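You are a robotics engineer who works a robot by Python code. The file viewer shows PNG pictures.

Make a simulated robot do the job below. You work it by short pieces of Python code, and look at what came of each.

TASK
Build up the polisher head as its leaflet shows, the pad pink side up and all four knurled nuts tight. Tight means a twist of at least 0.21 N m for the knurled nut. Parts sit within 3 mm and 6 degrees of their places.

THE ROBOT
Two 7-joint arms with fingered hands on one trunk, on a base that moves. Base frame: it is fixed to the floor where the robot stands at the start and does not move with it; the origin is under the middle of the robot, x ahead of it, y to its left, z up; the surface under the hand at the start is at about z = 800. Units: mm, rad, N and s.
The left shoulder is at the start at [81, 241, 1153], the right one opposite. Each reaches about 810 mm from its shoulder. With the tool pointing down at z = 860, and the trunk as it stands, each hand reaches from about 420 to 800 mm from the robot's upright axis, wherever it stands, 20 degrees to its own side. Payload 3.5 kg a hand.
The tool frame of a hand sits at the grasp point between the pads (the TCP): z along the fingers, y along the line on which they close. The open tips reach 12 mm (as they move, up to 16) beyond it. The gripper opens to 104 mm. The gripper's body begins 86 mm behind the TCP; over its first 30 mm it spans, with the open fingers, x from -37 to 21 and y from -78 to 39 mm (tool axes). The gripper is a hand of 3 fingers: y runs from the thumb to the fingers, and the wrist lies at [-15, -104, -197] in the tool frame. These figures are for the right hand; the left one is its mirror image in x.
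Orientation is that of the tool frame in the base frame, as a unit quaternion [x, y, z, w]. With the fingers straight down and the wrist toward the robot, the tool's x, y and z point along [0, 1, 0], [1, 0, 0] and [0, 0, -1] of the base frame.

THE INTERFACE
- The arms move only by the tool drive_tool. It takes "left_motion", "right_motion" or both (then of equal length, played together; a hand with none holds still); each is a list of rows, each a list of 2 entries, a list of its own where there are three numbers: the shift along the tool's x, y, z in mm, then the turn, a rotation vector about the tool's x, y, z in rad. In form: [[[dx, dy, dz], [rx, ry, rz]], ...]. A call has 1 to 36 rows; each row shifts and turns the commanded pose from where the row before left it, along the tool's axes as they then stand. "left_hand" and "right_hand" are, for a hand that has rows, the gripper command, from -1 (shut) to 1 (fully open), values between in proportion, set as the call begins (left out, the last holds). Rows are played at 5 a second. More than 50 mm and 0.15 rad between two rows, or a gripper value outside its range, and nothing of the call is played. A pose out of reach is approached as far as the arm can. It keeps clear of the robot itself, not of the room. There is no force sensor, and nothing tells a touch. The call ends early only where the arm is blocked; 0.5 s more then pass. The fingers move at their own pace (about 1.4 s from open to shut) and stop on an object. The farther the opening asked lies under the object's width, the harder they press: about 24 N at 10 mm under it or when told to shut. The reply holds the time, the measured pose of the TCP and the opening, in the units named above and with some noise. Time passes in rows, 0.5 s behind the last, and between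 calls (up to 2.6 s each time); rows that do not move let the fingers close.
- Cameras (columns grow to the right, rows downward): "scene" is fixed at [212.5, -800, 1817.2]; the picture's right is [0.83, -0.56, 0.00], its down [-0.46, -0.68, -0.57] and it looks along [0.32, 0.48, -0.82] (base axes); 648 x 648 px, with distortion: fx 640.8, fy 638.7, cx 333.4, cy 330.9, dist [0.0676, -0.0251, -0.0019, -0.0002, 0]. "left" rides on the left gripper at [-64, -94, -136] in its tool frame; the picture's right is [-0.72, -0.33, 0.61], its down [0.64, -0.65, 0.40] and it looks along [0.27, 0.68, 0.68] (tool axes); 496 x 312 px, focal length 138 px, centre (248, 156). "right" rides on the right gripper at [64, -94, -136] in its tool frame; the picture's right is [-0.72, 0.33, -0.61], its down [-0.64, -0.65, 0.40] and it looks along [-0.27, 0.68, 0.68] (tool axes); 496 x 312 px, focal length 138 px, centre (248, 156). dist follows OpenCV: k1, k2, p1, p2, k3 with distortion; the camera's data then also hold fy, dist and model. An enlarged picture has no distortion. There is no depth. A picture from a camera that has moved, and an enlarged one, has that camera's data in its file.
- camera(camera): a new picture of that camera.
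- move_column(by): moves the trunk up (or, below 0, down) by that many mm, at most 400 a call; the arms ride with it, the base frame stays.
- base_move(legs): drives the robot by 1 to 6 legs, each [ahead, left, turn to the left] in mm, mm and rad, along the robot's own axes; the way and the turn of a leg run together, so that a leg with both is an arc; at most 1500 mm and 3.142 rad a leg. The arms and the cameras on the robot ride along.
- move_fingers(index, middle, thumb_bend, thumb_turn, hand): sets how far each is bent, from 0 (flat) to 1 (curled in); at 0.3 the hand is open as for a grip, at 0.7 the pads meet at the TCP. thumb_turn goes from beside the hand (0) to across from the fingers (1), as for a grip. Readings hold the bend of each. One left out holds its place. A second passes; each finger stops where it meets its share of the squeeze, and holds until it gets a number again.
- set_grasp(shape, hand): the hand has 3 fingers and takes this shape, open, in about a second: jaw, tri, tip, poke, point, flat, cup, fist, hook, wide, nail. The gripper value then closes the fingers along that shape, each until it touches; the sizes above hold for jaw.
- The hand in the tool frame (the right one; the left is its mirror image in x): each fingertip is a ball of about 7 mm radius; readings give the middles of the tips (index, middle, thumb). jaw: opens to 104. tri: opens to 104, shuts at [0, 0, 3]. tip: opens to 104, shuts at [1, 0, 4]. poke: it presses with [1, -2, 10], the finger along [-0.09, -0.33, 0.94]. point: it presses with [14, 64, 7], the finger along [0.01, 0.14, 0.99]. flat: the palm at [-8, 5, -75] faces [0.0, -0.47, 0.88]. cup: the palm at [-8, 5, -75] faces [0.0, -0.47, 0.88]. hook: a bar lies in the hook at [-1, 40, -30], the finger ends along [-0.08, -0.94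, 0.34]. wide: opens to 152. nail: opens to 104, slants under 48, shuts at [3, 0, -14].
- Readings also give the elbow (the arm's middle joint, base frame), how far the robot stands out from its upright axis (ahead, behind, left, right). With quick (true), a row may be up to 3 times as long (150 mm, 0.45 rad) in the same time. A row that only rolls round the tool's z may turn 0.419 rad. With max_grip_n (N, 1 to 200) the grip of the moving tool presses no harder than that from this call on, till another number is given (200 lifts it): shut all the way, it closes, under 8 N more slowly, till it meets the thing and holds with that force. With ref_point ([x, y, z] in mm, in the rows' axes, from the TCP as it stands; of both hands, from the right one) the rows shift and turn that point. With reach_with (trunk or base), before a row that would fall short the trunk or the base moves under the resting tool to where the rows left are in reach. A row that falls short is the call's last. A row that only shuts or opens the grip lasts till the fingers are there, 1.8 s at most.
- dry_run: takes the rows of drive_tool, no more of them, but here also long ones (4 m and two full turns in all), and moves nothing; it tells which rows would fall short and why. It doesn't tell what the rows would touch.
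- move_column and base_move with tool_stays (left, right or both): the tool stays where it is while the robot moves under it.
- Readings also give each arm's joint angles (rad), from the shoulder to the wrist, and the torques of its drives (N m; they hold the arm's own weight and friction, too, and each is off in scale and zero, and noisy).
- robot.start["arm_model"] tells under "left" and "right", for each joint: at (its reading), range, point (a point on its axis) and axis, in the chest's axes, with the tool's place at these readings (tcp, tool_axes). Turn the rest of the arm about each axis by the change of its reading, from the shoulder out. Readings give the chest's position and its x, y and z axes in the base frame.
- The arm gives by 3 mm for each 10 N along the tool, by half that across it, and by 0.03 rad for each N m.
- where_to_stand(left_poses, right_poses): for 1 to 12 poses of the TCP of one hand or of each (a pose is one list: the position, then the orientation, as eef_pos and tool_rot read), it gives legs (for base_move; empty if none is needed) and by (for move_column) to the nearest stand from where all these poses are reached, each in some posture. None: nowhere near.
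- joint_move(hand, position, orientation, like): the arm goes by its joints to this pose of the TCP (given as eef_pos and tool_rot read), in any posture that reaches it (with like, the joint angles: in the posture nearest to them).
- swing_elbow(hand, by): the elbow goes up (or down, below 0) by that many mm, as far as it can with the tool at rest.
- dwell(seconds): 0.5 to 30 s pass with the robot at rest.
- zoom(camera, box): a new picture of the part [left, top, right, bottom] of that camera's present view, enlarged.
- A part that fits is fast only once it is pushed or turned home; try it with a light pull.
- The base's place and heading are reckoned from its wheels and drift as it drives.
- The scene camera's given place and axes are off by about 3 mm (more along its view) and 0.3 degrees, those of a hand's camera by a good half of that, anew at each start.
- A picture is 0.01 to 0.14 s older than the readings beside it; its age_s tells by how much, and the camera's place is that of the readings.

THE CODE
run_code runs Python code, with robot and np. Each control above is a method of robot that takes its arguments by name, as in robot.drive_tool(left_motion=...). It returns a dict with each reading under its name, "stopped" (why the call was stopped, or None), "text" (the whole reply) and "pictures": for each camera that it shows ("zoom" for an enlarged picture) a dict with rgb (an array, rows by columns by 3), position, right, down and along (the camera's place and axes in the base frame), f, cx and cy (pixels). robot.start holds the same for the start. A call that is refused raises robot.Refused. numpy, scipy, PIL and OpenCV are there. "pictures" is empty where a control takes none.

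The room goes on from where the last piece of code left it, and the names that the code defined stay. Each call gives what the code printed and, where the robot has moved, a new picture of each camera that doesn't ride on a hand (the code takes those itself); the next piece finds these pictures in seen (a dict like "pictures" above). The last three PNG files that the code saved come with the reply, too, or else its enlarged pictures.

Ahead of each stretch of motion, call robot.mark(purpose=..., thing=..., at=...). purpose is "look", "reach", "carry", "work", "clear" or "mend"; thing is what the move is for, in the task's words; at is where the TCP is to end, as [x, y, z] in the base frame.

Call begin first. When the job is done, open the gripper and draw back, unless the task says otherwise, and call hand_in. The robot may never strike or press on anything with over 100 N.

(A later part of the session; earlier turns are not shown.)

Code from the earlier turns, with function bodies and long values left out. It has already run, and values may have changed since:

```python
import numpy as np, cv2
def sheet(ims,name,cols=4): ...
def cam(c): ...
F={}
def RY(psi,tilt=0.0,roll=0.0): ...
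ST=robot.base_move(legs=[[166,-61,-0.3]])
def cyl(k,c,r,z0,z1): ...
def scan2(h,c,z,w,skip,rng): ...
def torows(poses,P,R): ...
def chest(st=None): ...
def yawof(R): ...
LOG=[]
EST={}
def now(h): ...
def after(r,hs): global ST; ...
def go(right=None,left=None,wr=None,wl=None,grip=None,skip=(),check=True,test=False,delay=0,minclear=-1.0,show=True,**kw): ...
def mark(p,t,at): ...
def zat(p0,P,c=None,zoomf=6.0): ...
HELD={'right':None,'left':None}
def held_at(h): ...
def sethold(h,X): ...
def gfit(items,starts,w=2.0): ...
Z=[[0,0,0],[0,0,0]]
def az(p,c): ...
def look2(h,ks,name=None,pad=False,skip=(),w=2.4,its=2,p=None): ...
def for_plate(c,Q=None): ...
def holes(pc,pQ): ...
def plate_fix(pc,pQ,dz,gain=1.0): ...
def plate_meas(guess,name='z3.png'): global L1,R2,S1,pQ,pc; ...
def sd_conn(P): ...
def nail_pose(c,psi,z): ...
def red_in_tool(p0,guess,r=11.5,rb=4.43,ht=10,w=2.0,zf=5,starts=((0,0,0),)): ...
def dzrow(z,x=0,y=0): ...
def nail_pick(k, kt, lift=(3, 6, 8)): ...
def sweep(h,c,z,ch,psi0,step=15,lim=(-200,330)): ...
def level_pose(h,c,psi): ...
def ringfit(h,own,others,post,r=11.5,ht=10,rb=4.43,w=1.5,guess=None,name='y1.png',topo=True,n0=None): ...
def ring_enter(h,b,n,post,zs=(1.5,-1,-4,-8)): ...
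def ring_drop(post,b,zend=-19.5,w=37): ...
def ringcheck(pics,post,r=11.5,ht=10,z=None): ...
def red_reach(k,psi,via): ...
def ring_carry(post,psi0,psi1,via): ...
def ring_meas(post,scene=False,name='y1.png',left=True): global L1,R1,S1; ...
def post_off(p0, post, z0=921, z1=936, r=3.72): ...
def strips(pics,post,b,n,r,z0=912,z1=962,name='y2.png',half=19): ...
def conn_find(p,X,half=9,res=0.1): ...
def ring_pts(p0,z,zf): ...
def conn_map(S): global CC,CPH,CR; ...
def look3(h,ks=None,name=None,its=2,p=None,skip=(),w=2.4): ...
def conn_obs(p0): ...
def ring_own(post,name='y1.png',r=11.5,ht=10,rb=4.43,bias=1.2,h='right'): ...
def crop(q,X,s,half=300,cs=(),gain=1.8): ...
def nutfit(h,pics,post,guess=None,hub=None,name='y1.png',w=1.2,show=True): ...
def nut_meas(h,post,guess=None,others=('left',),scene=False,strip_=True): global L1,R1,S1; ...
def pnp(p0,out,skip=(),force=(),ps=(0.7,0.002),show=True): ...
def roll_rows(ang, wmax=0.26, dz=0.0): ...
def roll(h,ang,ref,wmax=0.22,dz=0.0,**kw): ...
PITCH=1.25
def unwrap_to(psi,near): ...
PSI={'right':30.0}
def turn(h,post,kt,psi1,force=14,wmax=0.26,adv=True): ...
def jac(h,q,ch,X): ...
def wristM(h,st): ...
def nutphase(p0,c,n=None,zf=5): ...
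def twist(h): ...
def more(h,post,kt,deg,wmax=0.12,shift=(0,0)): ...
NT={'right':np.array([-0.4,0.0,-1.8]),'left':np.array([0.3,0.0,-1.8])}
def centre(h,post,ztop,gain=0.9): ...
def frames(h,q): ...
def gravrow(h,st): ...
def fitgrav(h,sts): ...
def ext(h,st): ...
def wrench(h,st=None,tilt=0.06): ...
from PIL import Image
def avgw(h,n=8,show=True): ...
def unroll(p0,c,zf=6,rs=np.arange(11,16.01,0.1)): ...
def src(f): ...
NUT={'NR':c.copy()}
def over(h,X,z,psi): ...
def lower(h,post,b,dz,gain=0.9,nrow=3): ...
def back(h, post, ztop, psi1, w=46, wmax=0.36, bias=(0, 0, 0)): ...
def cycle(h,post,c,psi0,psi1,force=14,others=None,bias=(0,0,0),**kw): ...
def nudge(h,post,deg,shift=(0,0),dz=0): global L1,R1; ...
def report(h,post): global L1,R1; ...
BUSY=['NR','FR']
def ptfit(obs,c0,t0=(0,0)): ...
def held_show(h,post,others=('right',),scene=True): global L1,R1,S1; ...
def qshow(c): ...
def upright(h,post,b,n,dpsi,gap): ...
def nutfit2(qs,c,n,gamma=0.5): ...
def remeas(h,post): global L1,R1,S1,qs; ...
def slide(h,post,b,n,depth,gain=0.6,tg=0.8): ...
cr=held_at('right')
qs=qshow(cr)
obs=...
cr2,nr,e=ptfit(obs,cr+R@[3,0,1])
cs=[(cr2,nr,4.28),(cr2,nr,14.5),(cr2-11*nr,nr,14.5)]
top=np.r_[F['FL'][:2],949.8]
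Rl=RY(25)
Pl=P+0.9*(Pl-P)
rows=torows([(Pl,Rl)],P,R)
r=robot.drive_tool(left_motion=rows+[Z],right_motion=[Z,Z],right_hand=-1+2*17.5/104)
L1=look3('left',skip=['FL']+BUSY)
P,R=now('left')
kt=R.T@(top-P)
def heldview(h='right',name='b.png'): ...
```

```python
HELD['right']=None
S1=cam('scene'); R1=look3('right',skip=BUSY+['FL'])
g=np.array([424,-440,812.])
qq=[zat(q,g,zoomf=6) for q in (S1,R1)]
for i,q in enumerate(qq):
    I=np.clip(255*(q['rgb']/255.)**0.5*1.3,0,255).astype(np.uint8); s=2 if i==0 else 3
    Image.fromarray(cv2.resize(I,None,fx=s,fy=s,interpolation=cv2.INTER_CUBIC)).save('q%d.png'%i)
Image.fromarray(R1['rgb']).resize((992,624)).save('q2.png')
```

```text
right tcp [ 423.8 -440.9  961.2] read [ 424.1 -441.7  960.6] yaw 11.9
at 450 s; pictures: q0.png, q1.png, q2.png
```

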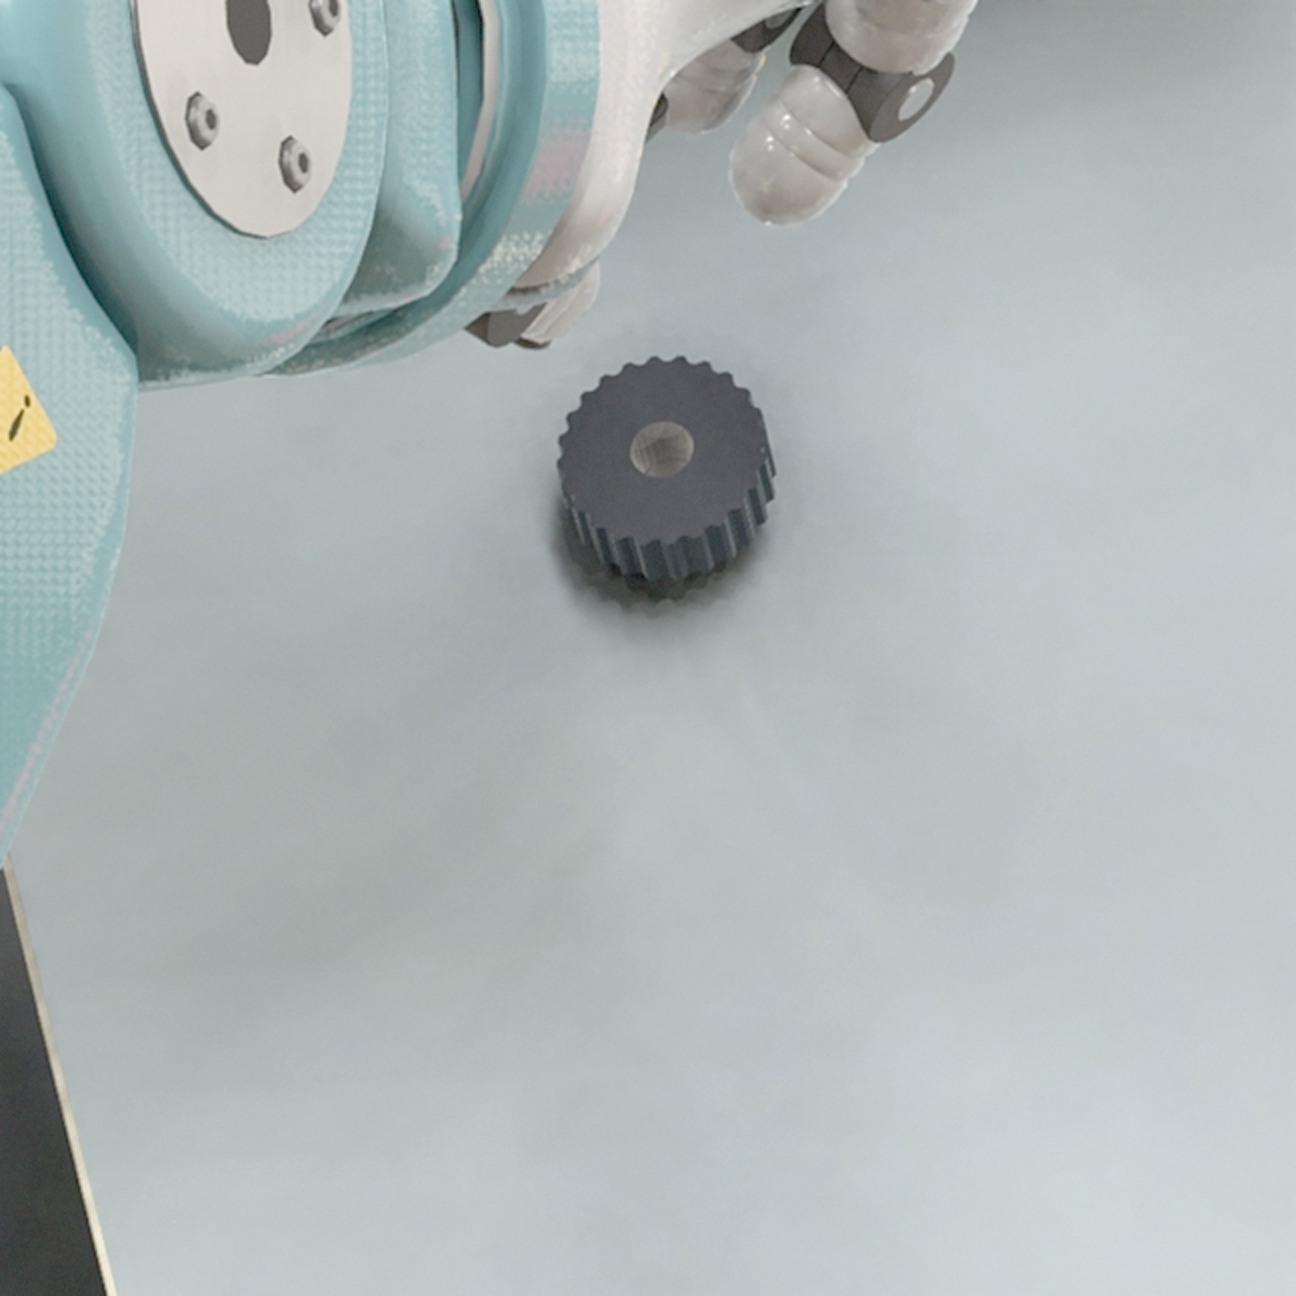

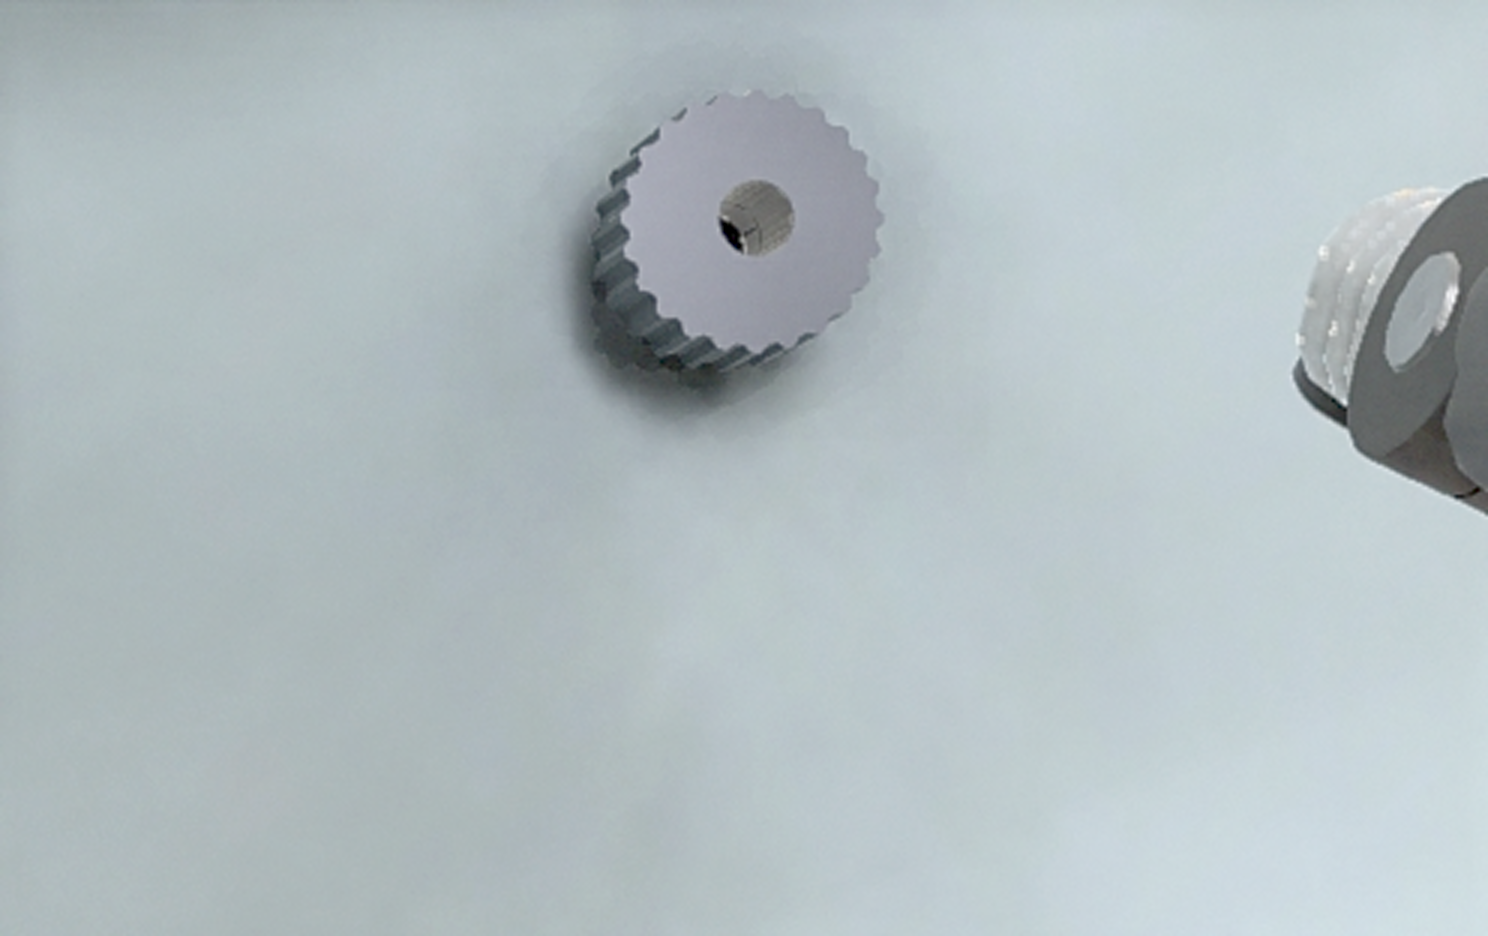

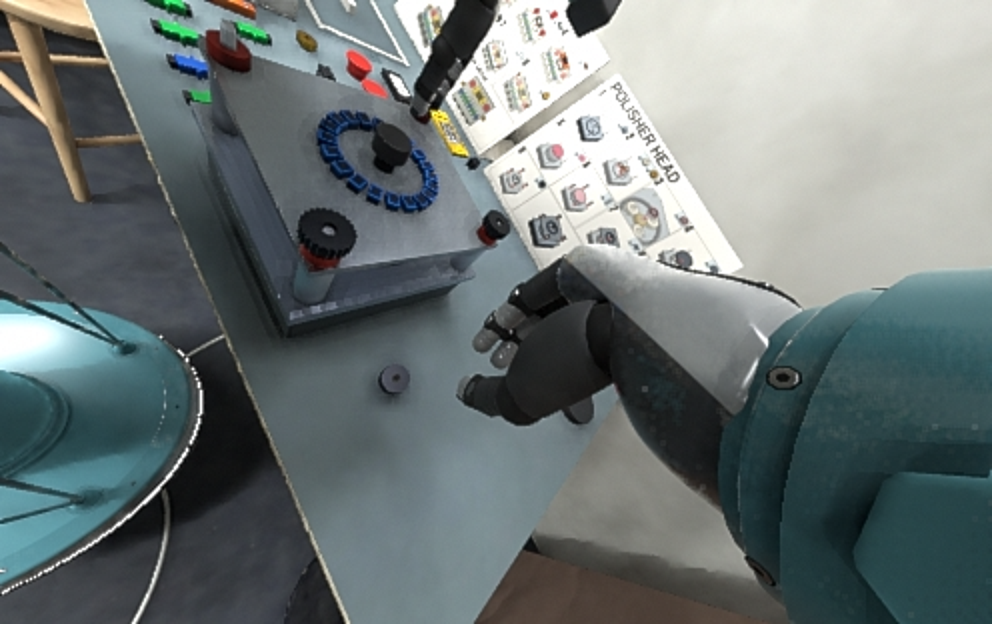

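```python
c=top.copy(); turn('left','FL',kt,-152); TOT=177
c2,n,b=nut_meas('left','FL',c-[0,0,0.6],others=('right',),scene=True,strip_=False); print('advanced',c[2]-c2[2],wrench('left')[0].round(2)); c=c2
g=np.array([430,-415,815.2]); 
def findnut(g):
    qq=[zat(q,g,zoomf=6) for q in (cam('scene'),look3('right',skip=BUSY+['FL']))]; items=[]
    for q in qq: items+=[(q,14.2,0,None),(q,4.28,0,None),(q,14.2,-11,(az(q,g),60))]
    c,n,e=gfit(items,[(g+[dx,dy,0],(0,0)) for dx in range(-12,13,4) for dy in range(-12,13,4)],w=2.5); c,n,e=gfit(items,[(c,(0,0))],w=1.0)
    sheet([crop(q,c-[0,0,5],3 if q['cam']=='scene' else 2.4,cs=[(c,n,4.28),(c,n,14.2),(c-11*n,n,14.2)]) for q in qq],'b.png',3); print('nut',c.round(2),n.round(3),e); return c
g=findnut(g)
```

```text
turn None yaw -152.2 [1.353, 0.031, -1.625, 0.665, 2.096, -1.428, -1.834] [15.95, 1.08, 3.26, -1.57, -0.66, 0.7, -0.28] [[-5.6, 18.3, 4.5], [11.3, 15.2, 2.6], [-0.9, -18.8, 2.9]] 454.6
left tcp [ 618.4 -215.9  948.1] read [ 618.3 -216.4  948.3] yaw -152.2
right tcp [ 423.1 -440.8  961.4] read [ 423.9 -442.5  960.7] yaw 11.9
nut top [ 617.54 -215.08  949.37] n [ 0.021 -0.022  1.   ] e 0.16 bottom-post [-0.53  0.15 -9.7 ]
in tool [-1.08  0.35 -1.25] gap to red 3.17 [15.95, 1.08, 3.26, -1.57, -0.66, 0.7, -0.28]
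advanced 0.43462045689545903 [ 3.21 -5.62  2.04 -0.01  0.    0.13]
right tcp [ 423.1 -440.8  961.4] read [ 423.9 -442.5  960.7] yaw 11.9
nut [ 442.66 -420.69  814.41] [-0.023 -0.022  1.   ] 0.09380525469198955
at 455 s; pictures: scene, y1.png, b.png
```

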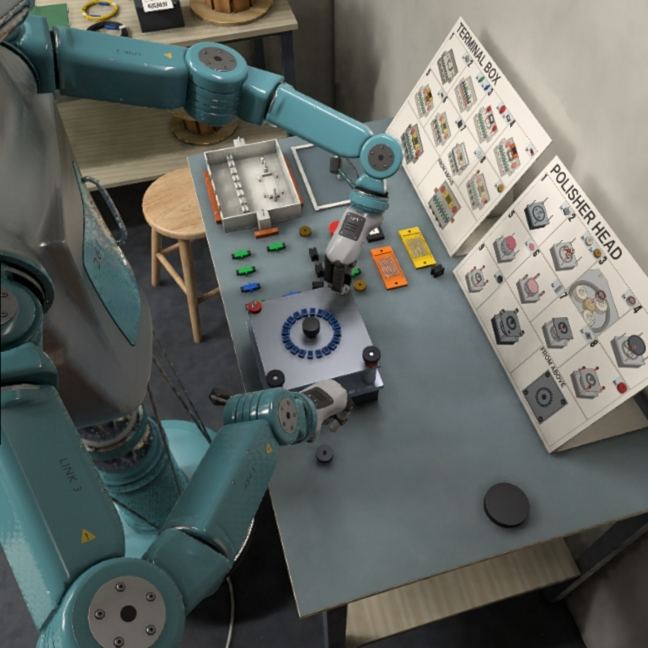

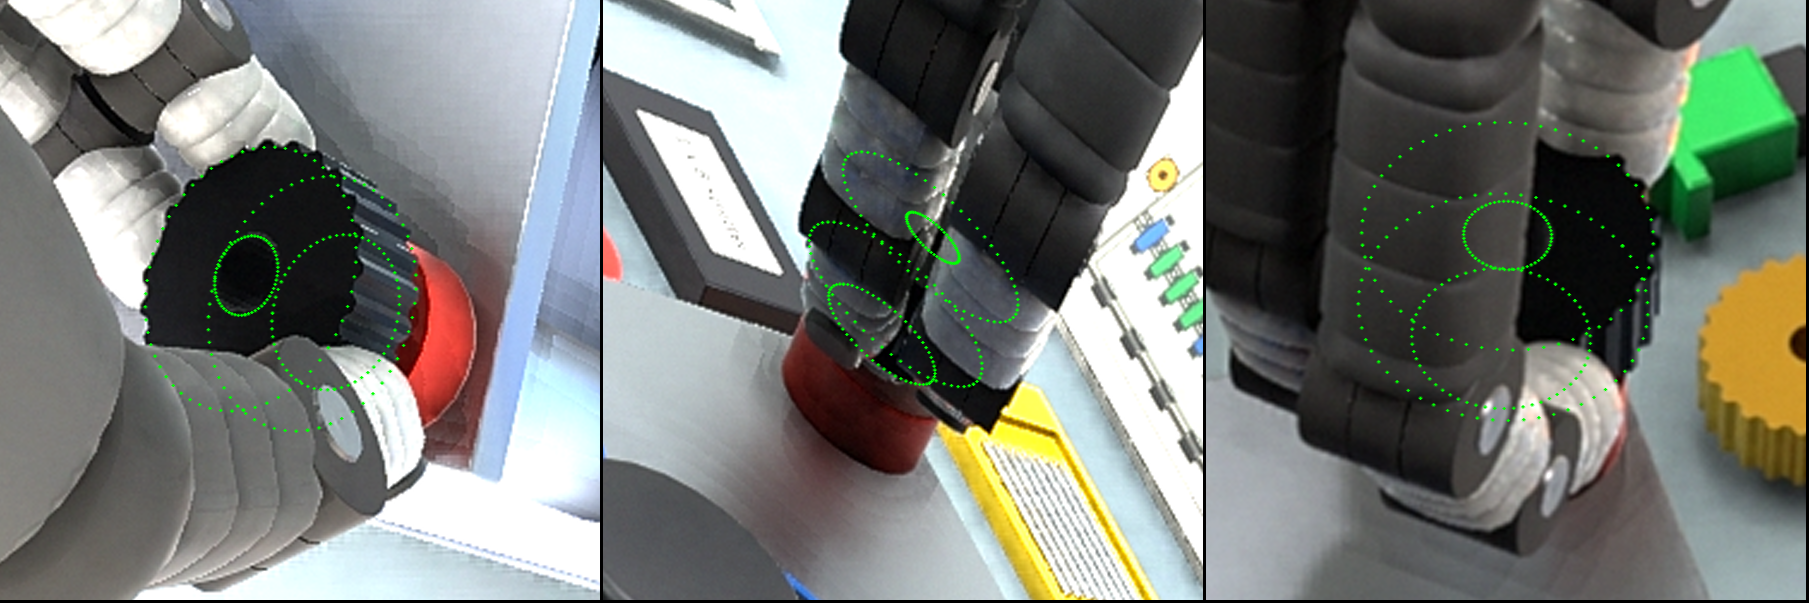

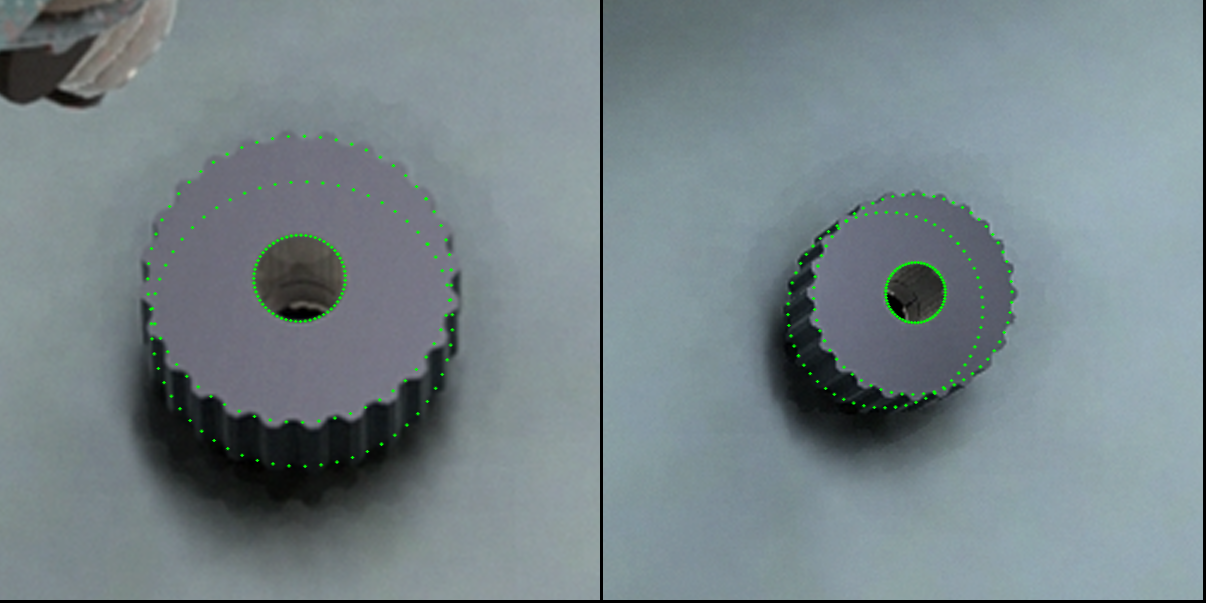

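```python
def zown(h,post,z):
    global L1,R1
    p=look3(h,skip=[post]+BUSY); top=np.r_[F[post][:2],z]; q=zat(p,top-[0,0,5],zoomf=5)
    if h=='left': L1=p
    else: R1=p
    cc,n,e=nutfit2([q],top,np.array([0,0,1.])); d=cc-q['position']; t=((top-q['position'])[:2]@d[:2])/(d[:2]@d[:2]); X=q['position']+t*d
    sheet([crop(q,cc-[0,0,10],2.4,cs=[(cc,n,4.28),(cc,n,14.2),(cc-11*n,n,14.2)])],'y1.png',3)
    P,R=now(h); print('  nut top z %.2f'%X[2],'side %.2f'%np.linalg.norm((X-top)[:2]),'in tool',(R.T@(X-P)).round(2),'w',wrench(h)[0].round(2),'yaw %.2f'%yawof(R)); return X[2]
def cyc(h,post,z,psi0,psi1,bias=(0,0,0),force=14):
    kt=back(h,post,z,psi0,bias=bias)
    if np.hypot(*(kt-NT[h])[:2])>3.2 or abs(kt[2]-NT[h][2])>2.5: kt=centre(h,post,z)
    turn(h,post,kt,psi1,force); z-=PITCH*(psi0-psi1)/360; zown(h,post,z); print('  expected %.2f'%z); return z
z=949.72-0.61; zown('left','FL',z)
for i in range(2):
    z=cyc('left','FL',z,25,-152); TOT+=177
```

```text
left tcp [ 618.4 -215.9  948.1] read [ 618.3 -216.4  948.3] yaw -152.2
  nut top z 949.62 side 0.50 in tool [-1.6   0.35 -1.51] w [ 3.21 -5.62  2.04 -0.01  0.    0.13] yaw -152.16
left tcp [ 615.7 -212.6  948.9] read [ 616.2 -212.6  949.1] yaw 24.9
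  back None nut in tool [-2.91  0.94 -0.18] [1.281, 0.045, -1.672, 1.445, 0.7, -1.784, 2.169] [12.8, -2.52, 3.87, 0.95, -0.7, -0.48, 0.12] 458.7
left tcp [ 617.9 -215.1  946.5] read [ 618.  -216.2  946.7] yaw 24.9
  centred [ 0.24 -0.08 -2.59] twist (0.04, array([-0.65, -0.06,  0.02]))
  turn None yaw -152.0 [1.349, 0.038, -1.63, 0.675, 2.101, -1.422, -1.829] [16.19, -0.95, 3.4, -0.92, 0.11, 0.31, -0.18] [[-6.9, 17.0, 4.3], [11.8, 16.5, 3.4], [-0.9, -17.9, 2.9]] 463.6
left tcp [ 617.  -214.1  945.2] read [ 617.9 -214.6  946.4] yaw -152.0
  nut top z 948.80 side 0.52 in tool [ 0.61  0.03 -3.6 ] w [ 2.69 -2.53  0.2  -0.   -0.    0.12] yaw -152.02
  expected 948.50
left tcp [ 617.  -214.3  947.8] read [ 616.4 -215.2  947.6] yaw 25.3
  back None nut in tool [-0.82  0.44 -0.74] [1.293, 0.037, -1.688, 1.428, 0.716, -1.773, 2.178] [13.16, -2.42, 3.83, 0.64, -0.66, -0.36, 0.04] 467.8
  turn None yaw -151.8 [1.351, 0.012, -1.635, 0.63, 2.105, -1.436, -1.843] [16.61, -2.06, 3.8, -0.73, 0.1, 1.6, -0.33] [[-7.6, 18.0, 4.5], [11.1, 15.8, 4.3], [-0.9, -17.9, 2.0]] 472.4
left tcp [ 618.1 -215.8  945.7] read [ 618.6 -215.   946.1] yaw -152.0
  nut top z 948.20 side 0.59 in tool [-1.5   0.19 -2.55] w [ 7.94 -2.24  3.04  0.01 -0.01  0.06] yaw -152.00
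  expected 947.88
at 472 s; pictures: scene, y1.png
```

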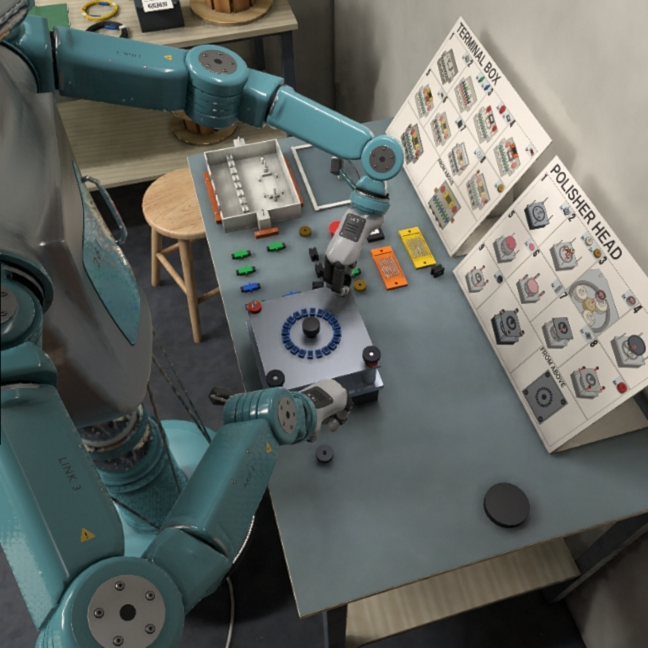

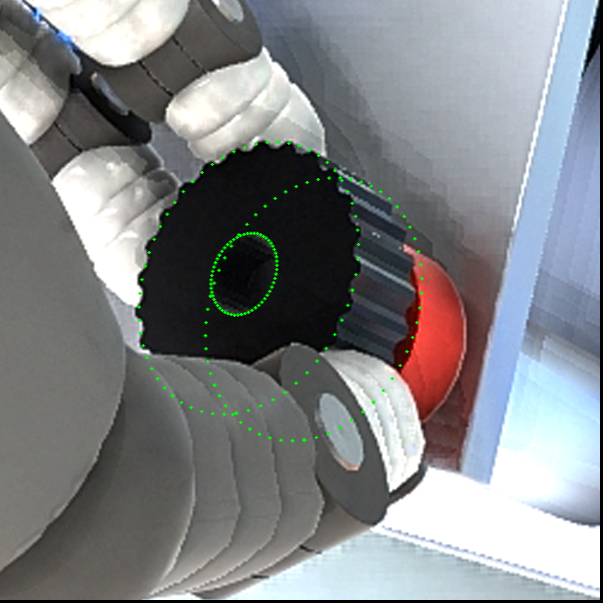

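```python
for i in range(3):
    z=cyc('left','FL',z,25,-152,bias=(1.2,-0.3,-0.8)); TOT+=177
print(TOT)
```

```text
left tcp [ 616.3 -214.3  947.4] read [ 617.  -213.5  946.5] yaw 25.3
  back None nut in tool [-1.13  1.04 -0.44] [1.283, 0.035, -1.682, 1.424, 0.709, -1.773, 2.175] [13.33, -1.19, 5.06, 0.6, -0.51, -0.31, 0.07] 476.7
  turn None yaw -151.8 [1.356, 0.038, -1.641, 0.679, 2.108, -1.414, -1.827] [16.01, -1.23, 3.4, -0.82, 0.03, 0.72, -0.18] [[-6.6, 17.5, 3.2], [11.4, 16.9, 4.0], [-1.0, -17.4, 2.5]] 480.9
left tcp [ 618.4 -214.9  945.9] read [ 616.9 -214.6  945. ] yaw -151.8
  nut top z 947.74 side 0.43 in tool [-0.65  0.8  -1.81] w [ 3.97 -2.14  1.87  0.   -0.01  0.05] yaw -151.85
  expected 947.27
left tcp [ 618.5 -215.5  945.2] read [ 618.5 -215.6  945.3] yaw 25.1
  back None nut in tool [ 0.85 -0.4  -2.12] [1.276, 0.035, -1.672, 1.417, 0.693, -1.772, 2.161] [12.98, -2.82, 4.25, 0.66, -0.58, -0.25, 0.05] 485.1
  turn None yaw -152.3 [1.356, 0.024, -1.669, 0.654, 2.138, -1.419, -1.847] [15.66, -0.25, 2.21, -0.53, -0.2, -0.33, 0.12] [[-5.3, 15.4, 3.3], [11.1, 13.8, 4.7], [-0.1, -20.2, 3.5]] 489.5
left tcp [ 616.2 -214.6  944.2] read [ 616.  -214.1  944.9] yaw -152.2
  nut top z 947.12 side 0.68 in tool [ 0.42 -0.82 -2.91] w [-1.06 -2.03  1.19  0.02 -0.01 -0.04] yaw -152.18
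  expected 946.65
left tcp [ 619.  -216.9  944.6] read [ 619.7 -217.6  944.5] yaw 25.5
  back None nut in tool [ 2.3  -0.24 -2.07] [1.272, 0.026, -1.67, 1.401, 0.693, -1.772, 2.161] [12.74, -2.46, 4.49, 0.57, -0.7, -0.36, 0.16] 493.7
  turn None yaw -151.8 [1.337, 0.037, -1.611, 0.674, 2.075, -1.426, -1.822] [16.86, -0.86, 3.01, -0.79, -0.43, 1.64, -0.23] [[-6.9, 14.9, 5.1], [11.0, 17.0, 3.8], [-0.3, -17.5, 2.4]] 497.9
left tcp [ 615.8 -213.2  942.7] read [ 615.4 -212.5  943.8] yaw -151.8
  nut top z 946.43 side 0.58 in tool [ 1.93 -0.57 -3.7 ] w [ 7.04 -3.65  4.32  0.02 -0.01 -0.03] yaw -151.77
  expected 946.04
1062
at 498 s; pictures: scene, y1.png
```

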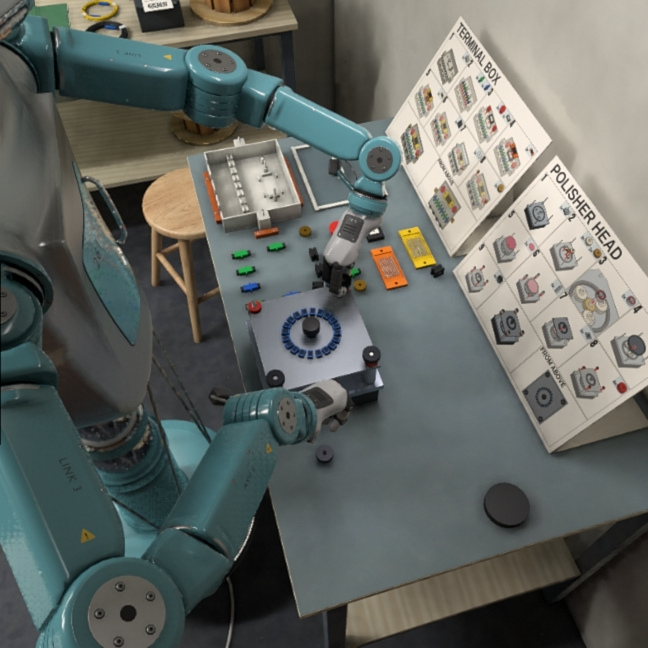

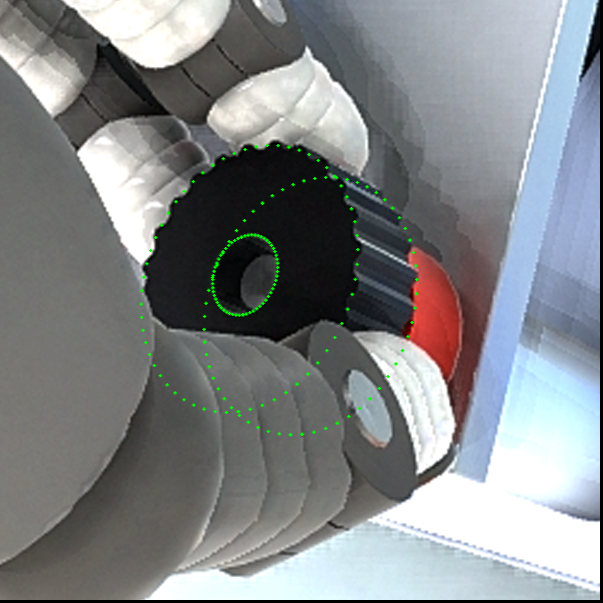

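```python
kt=back('left','FL',z,25,bias=(1.0,0,-0.3)); y0=yawof(now('left')[1])
if np.hypot(*(kt-[1.3,0,-2])[:2])>2.2 or abs(kt[2]+2)>1.8:
    NT0=NT['left'].copy(); NT['left']=np.array([1.3,0,-2.]); kt=centre('left','FL',z); NT['left']=NT0; y0=yawof(now('left')[1])
ang=np.radians(110); rows=roll_rows(ang,0.22,0.25); mark('work','knurled nut',now('left')[0])
r=robot.drive_tool(left_motion=[Z]+rows,left_hand=-1,ref_point=[float(kt[0]),float(kt[1]),0.],max_grip_n=200); after(r,0); EST.pop('left',None); PSI['left']=-85; TOT+=110
print(r['stopped'],'start yaw %.2f'%y0,ST['left_fingertips'],ST['left_joint angles']); report('left','FL'); zown('left','FL',945.8)
```

```text
left tcp [ 616.9 -214.5  944.9] read [ 617.5 -213.7  944.5] yaw 25.2
  back None nut in tool [-0.69  0.62 -1.09] [1.234, 0.04, -1.621, 1.426, 0.637, -1.805, 2.133] [12.68, -2.03, 3.93, 1.27, -0.69, -0.29, 0.0] 502.1
None start yaw 25.25 [[-7.2, 14.4, 4.0], [11.6, 10.4, 2.6], [-2.8, -13.1, 1.3]] [1.6, 0.382, -2.084, 1.545, 1.559, -0.391, -0.012]
left tcp [ 617.2 -212.9  945.4] read [ 616.8 -213.9  944.7] yaw -85.0
right tcp [ 424.  -440.9  961.6] read [ 424.5 -442.3  962.1] yaw 11.9
 t 505.5 cmd -85 yaw read -84.96 cam -85.04 w [ 2.39  2.36  0.63  0.01 -0.01  0.15] kt [ 0.4  2.  -0.4] width 15.0 phase R [6.95, 0.029] L [3.87, 0.035]
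left tcp [ 617.2 -212.9  945.4] read [ 616.8 -213.9  944.7] yaw -85.0
  nut top z 945.67 side 0.53 in tool [-0.06  2.27 -0.29] w [ 2.39  2.36  0.63  0.01 -0.01  0.15] yaw -85.04
at 506 s; pictures: scene, y1.png
```

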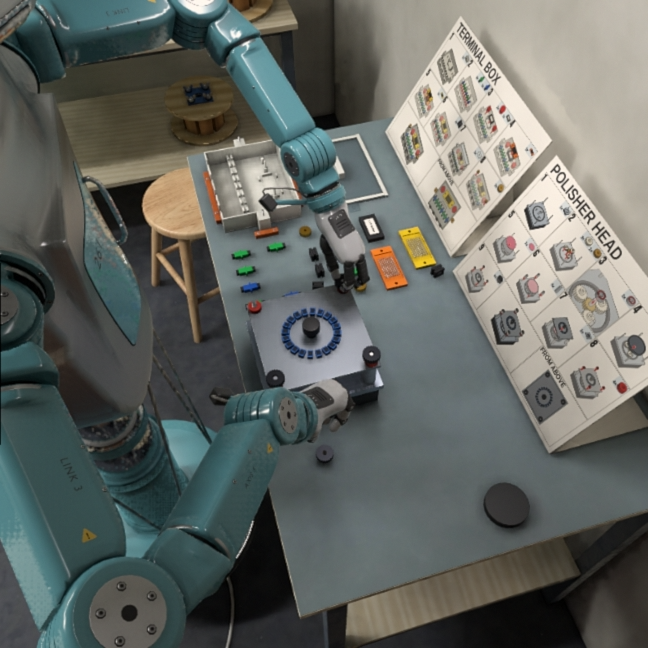

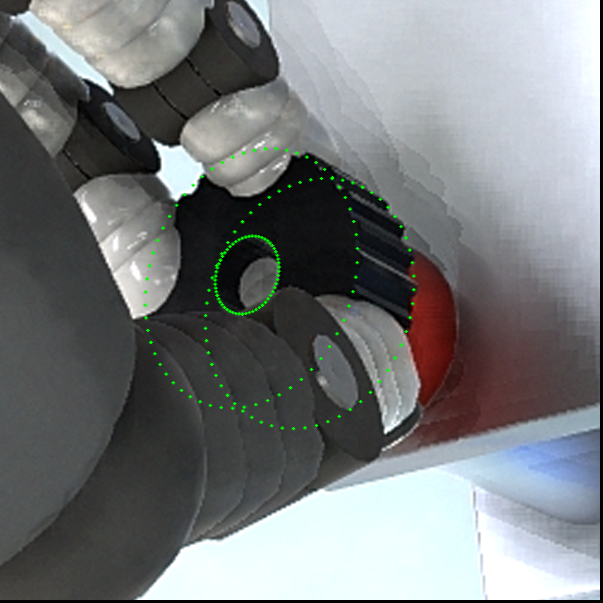

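```python
NT['left']=np.array([1.2,0,-3.0]); z=945.8
kt=back('left','FL',z,-60,wmax=0.145)
if np.hypot(*(kt-NT['left'])[:2])>1.6 or abs(kt[2]+3)>1.0: kt=centre('left','FL',z)
report('left','FL'); zown('left','FL',z); y0=yawof(now('left')[1])
```

```text
left tcp [ 617.  -215.2  943.7] read [ 617.5 -216.2  943.3] yaw -59.8
  back None nut in tool [ 0.83  0.12 -2.13] [1.508, 0.403, -1.96, 1.689, 0.812, -0.682, 0.974] [12.96, -0.62, 5.55, 0.14, -0.4, 0.28, 0.05] 508.2
left tcp [ 617.  -215.2  943.7] read [ 617.5 -216.2  943.3] yaw -59.8
right tcp [ 423.7 -440.8  961.4] read [ 424.3 -442.2  961.9] yaw 11.9
 t 508.2 cmd -60 yaw read -59.73 cam -59.77 w [-0.18  0.98  0.88  0.    0.01  0.02] kt [ 0.8  0.1 -2.1] width 45.0 phase R [-6.47, 0.023] L [4.36, 0.071]
left tcp [ 617.  -215.2  943.7] read [ 617.5 -216.2  943.3] yaw -59.8
  nut top z 945.57 side 0.07 in tool [ 0.77  0.15 -1.9 ] w [-0.18  0.98  0.88  0.    0.01  0.02] yaw -59.77
at 508 s; pictures: scene, y1.png
```

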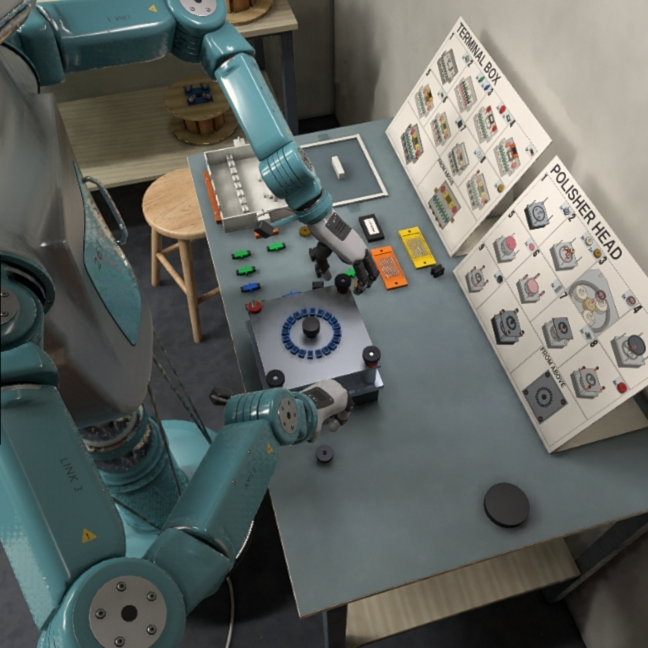

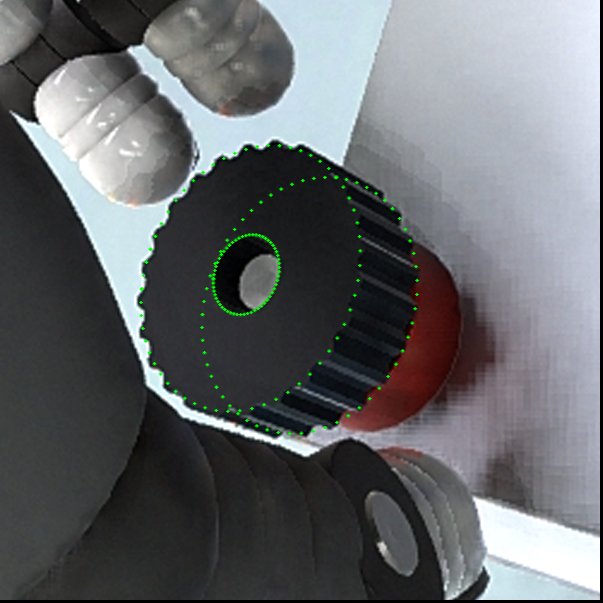

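```python
mark('work','knurled nut',now('left')[0])
r=robot.drive_tool(left_motion=[dzrow(1.3,-0.3,0)]+[Z]*5,left_hand=-1,max_grip_n=200); after(r,0); EST.pop('left',None); report('left','FL'); print(ST['left_fingertips'])
nudge('left','FL',20); print(ST['left_fingertips']); zown('left','FL',z)
```

```text
left tcp [ 616.7 -214.8  941.4] read [ 616.6 -214.8  941. ] yaw -59.9
right tcp [ 423.7 -440.7  961.4] read [ 424.3 -442.1  961.9] yaw 11.9
 t 509.9 cmd -60 yaw read -59.98 cam -59.90 w [-0.32  0.09 -0.76 -0.   -0.01 -0.03] kt [ 0.9  0.6 -4.4] width 19.9 phase R [-6.07, 0.032] L [4.23, 0.056]
[[-5.9, 17.7, 4.3], [11.4, 15.1, 3.6], [0.2, -19.4, 2.4]]
left tcp [ 619.1 -214.2  941.3] read [ 619.  -214.4  940.9] yaw -79.8
right tcp [ 424.1 -440.7  961.2] read [ 424.5 -442.1  961.7] yaw 11.9
 t 511.5 cmd -80 yaw read -79.79 cam -79.78 w [-3.53  3.15  2.8   0.02 -0.    0.12] kt [-1.5  0.5 -4.6] width 19.9 phase R [2.35, 0.027] L [-2.28, 0.062]
[[-6.3, 18.3, 3.7], [10.3, 14.8, 4.4], [-3.1, -20.6, 2.8]]
left tcp [ 619.1 -214.2  941.3] read [ 619.  -214.4  940.9] yaw -79.8
  nut top z 945.57 side 0.35 in tool [-1.77  0.69 -4.32] w [-3.53  3.15  2.8   0.02 -0.    0.12] yaw -79.78
at 511 s; pictures: scene, y1.png
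```

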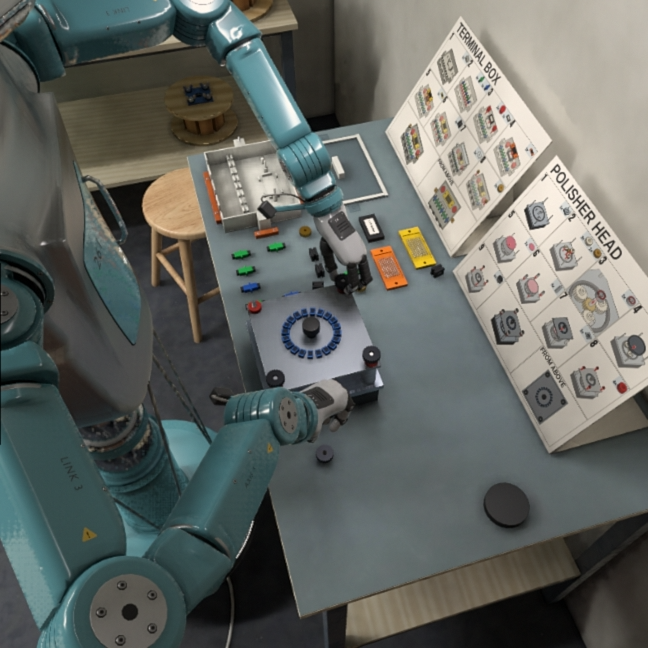

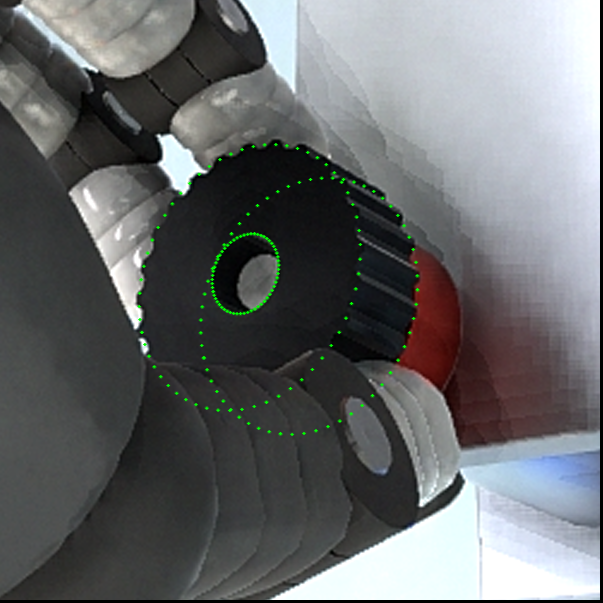

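```python
nudge('left','FL',13,shift=(-0.7,-0.5)); print(ST['left_fingertips'])
nudge('left','FL',13); print(ST['left_fingertips']); zown('left','FL',z)
```

```text
left tcp [ 618.9 -212.5  943.5] read [ 617.9 -213.5  943.4] yaw -93.0
right tcp [ 424.1 -440.3  961.3] read [ 424.6 -441.7  961.9] yaw 11.9
 t 512.7 cmd -93 yaw read -92.98 cam -93.00 w [-3.89  5.59  4.12 -0.   -0.01  0.07] kt [-1.   2.4 -2.3] width 14.3 phase R [1.52, 0.024] L [-4.23, 0.037]
[[-8.7, 14.7, 4.0], [14.3, 14.1, 3.7], [-6.6, -17.0, 2.7]]
left tcp [ 619.  -214.5  943. ] read [ 618.5 -215.6  942.6] yaw -105.7
right tcp [ 424.1 -440.2  961.4] read [ 424.6 -441.7  962. ] yaw 11.9
 t 513.8 cmd -106 yaw read -105.63 cam -105.72 w [-2.08  5.77  2.28  0.   -0.02  0.13] kt [-1.1  0.8 -2.8] width 13.1 phase R [-7.44, 0.033] L [2.97, 0.038]
[[-7.5, 13.5, 3.9], [13.5, 11.8, 4.5], [-8.1, -16.6, 2.6]]
left tcp [ 619.  -214.5  943. ] read [ 618.5 -215.6  942.6] yaw -105.7
  nut top z 945.68 side 0.57 in tool [-1.59  1.07 -2.66] w [-2.08  5.77  2.28  0.   -0.02  0.13] yaw -105.72
at 514 s; pictures: scene, y1.png
```

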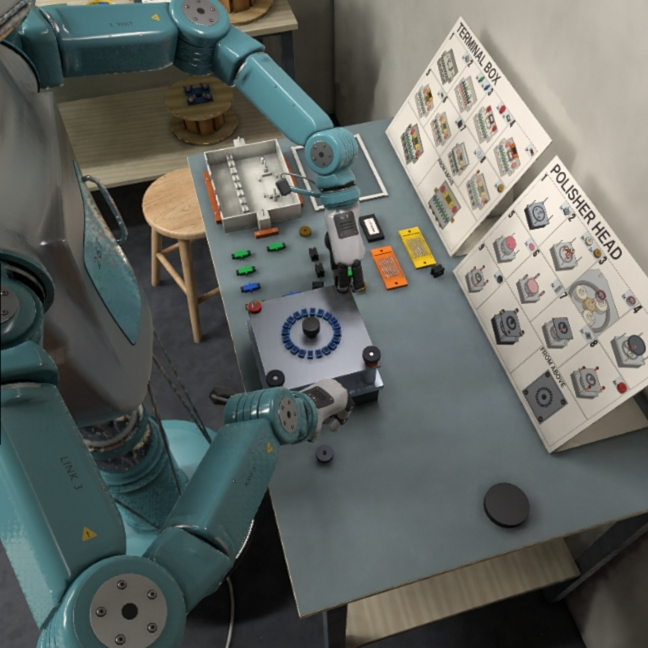

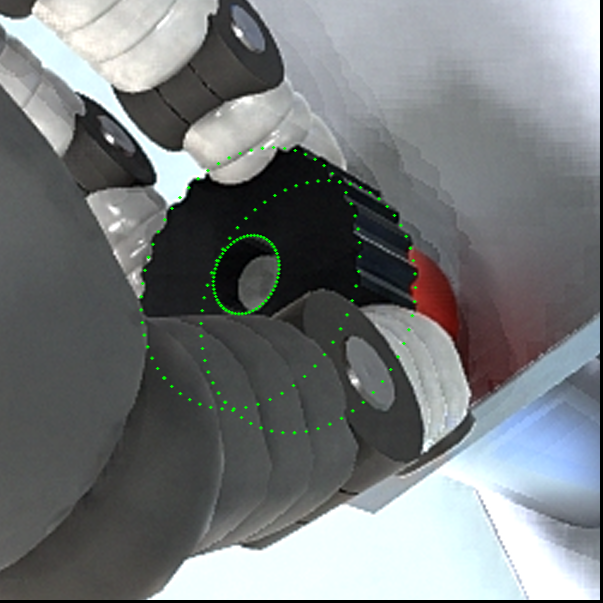

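```python
g=findnut(np.array([442.5,-420.7,815.2])); p=look3('right',skip=BUSY+['FL']); g=g+(p['position']-g)*(815.19-g[2])/(p['position'][2]-g[2]); print(g)
F['nut3']=g.copy(); cyl('nut3',g,14.5,799,815.2); BUSY=['NR','FR','FL']; NUT['FL']=np.r_[F['FL'][:2],945.8]; cyl('nFL',NUT['FL'],14.5,930,945.9)
print(scan2('right',g,812.5,46,('nut3',),range(-20,70,10)))
P,R=now('right'); Pr,Rr=over('right',g,825,15); wr_=[(np.array([Pr[0],Pr[1]-4,890]),Rr,26,30),(Pr,Rr,18,0)]
P,R=now('left'); wl_=[(np.array([P[0],P[1],980]),R,14,14),(np.array([640,40,985.]),RY(-85),36,0)]
go(right=wr_,left=wl_,wr=46,wl=46,delay=2,test=True)
o=sweep('right',F['FL'],944,chest(),40,step=10); print(' '.join('%d:%.2f/%.2f'%(k,o[k][2],o[k][0][5]) for k in sorted(o)))
o=sweep('right',F['NL'],944,chest(),100,step=10); print(' '.join('%d:%.2f/%.2f'%(k,o[k][2],o[k][0][5]) for k in sorted(o)))
```

```text
right tcp [ 424.1 -440.2  961.4] read [ 424.6 -441.7  962. ] yaw 11.9
nut [ 442.72 -420.64  814.38] [-0.018 -0.03   0.999] 0.08504440501927657
right tcp [ 424.1 -440.2  961.4] read [ 424.6 -441.7  962. ] yaw 11.9
[ 442.36470273 -420.5805491   815.19      ]
-20:3 -10:21 0:38 10:31 20:26 30:21 40:18 50:16 60:15
right rows 13 clear 9.9 nut3 @12
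left rows 13 clear 8.5 nFL @0
every row is in reach
left fingertips at the last pose, as now bent (base frame): [[631.0, 25.0, 981.0], [652.0, 28.0, 981.0], [629.0, 54.0, 982.0]]
right fingertips at the last pose, as now bent (base frame): [[456.0, -412.0, 819.0], [461.0, -428.0, 820.0], [426.0, -426.0, 820.0]]
-60:0.08/-1.92 -50:0.15/-1.86 -40:0.23/-1.78 -30:0.32/-1.69 -20:0.42/-1.59 -10:0.52/-1.49 0:0.60/-1.39 10:0.63/-1.30 20:0.65/-1.23 30:0.66/-1.18 40:0.66/-1.16 50:0.67/-1.12 60:0.67/-1.12 70:0.65/-1.15 80:0.61/-1.21 90:0.55/-1.29 100:0.48/-1.38 110:0.38/-1.48 120:0.22/-1.59
-50:0.06/-1.83 -40:0.15/-1.80 -30:0.16/-1.85 -20:0.13/-1.88 -10:0.19/-1.82 0:0.30/-1.71 10:0.32/-1.59 20:0.31/-1.47 30:0.33/-1.37 40:0.35/-1.27 50:0.39/-1.20 60:0.45/-1.16 70:0.51/-1.16 80:0.58/-1.19 90:0.66/-1.27 100:0.63/-1.38 110:0.63/-1.37 120:0.61/-1.40 130:0.57/-1.44 140:0.52/-1.49 150:0.46/-1.54 160:0.41/-1.60 170:0.35/-1.65 180:0.31/-1.70 190:0.27/-1.74 200:0.23/-1.77 210:0.21/-1.80 220:0.19/-1.81 230:0.17/-1.82 240:0.16/-1.82 250:0.07/-1.80
at 514 s; pictures: scene, b.png
```

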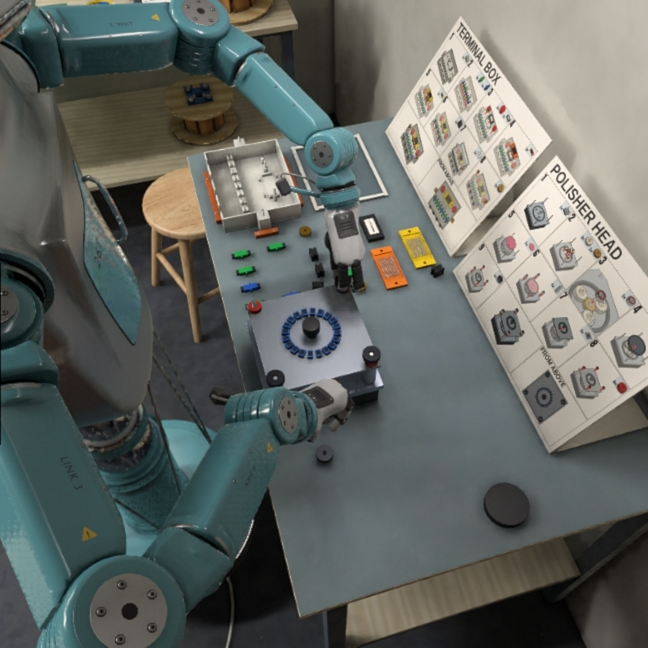

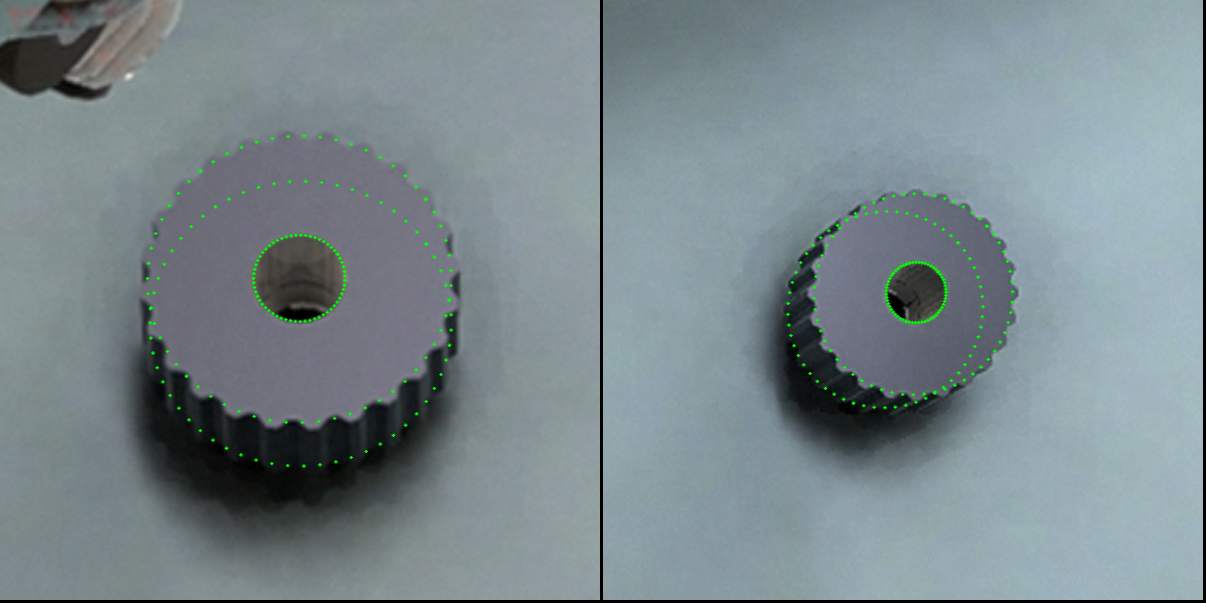

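```python
mark('mend','knurled nut',Pr)
go(right=wr_,left=wl_,wr=46,wl=46,delay=2,minclear=2); PSI['right']=15; PSI['left']=-85
R1=look3('right',ks=['nut3'],name='a.png'); P,R=now('right'); print((R.T@(F['nut3']-P)).round(2))
L1=look3('left',skip=BUSY+['nut3']); Image.fromarray(L1['rgb']).resize((992,624)).save('b.png'); print(nutphase(L1,NUT['FL'],24))
```

```text
right rows 13 clear 9.9 nut3 @12
left rows 13 clear 8.5 nFL @0
right at [ 443.2 -421.9  822.9] err [ 0.9 -1.7 -2.1] [-0.13  0.39 -0.46] w 46.0 stopped None
left at [637.2  36.8 984.5] err [-2.8 -3.2 -0.5] [ 0.   -0.11 -0.53] w 46.0 stopped None
right tcp [ 442.2 -420.2  822.8] read [ 443.2 -421.9  822.9] yaw 14.5
[-0.42  0.14  7.6 ]
left tcp [637.1  36.9 984.7] read [637.2  36.8 984.5] yaw -85.4
(np.float64(1.8), np.float64(0.038))
at 518 s; pictures: scene, a.png, b.png
```

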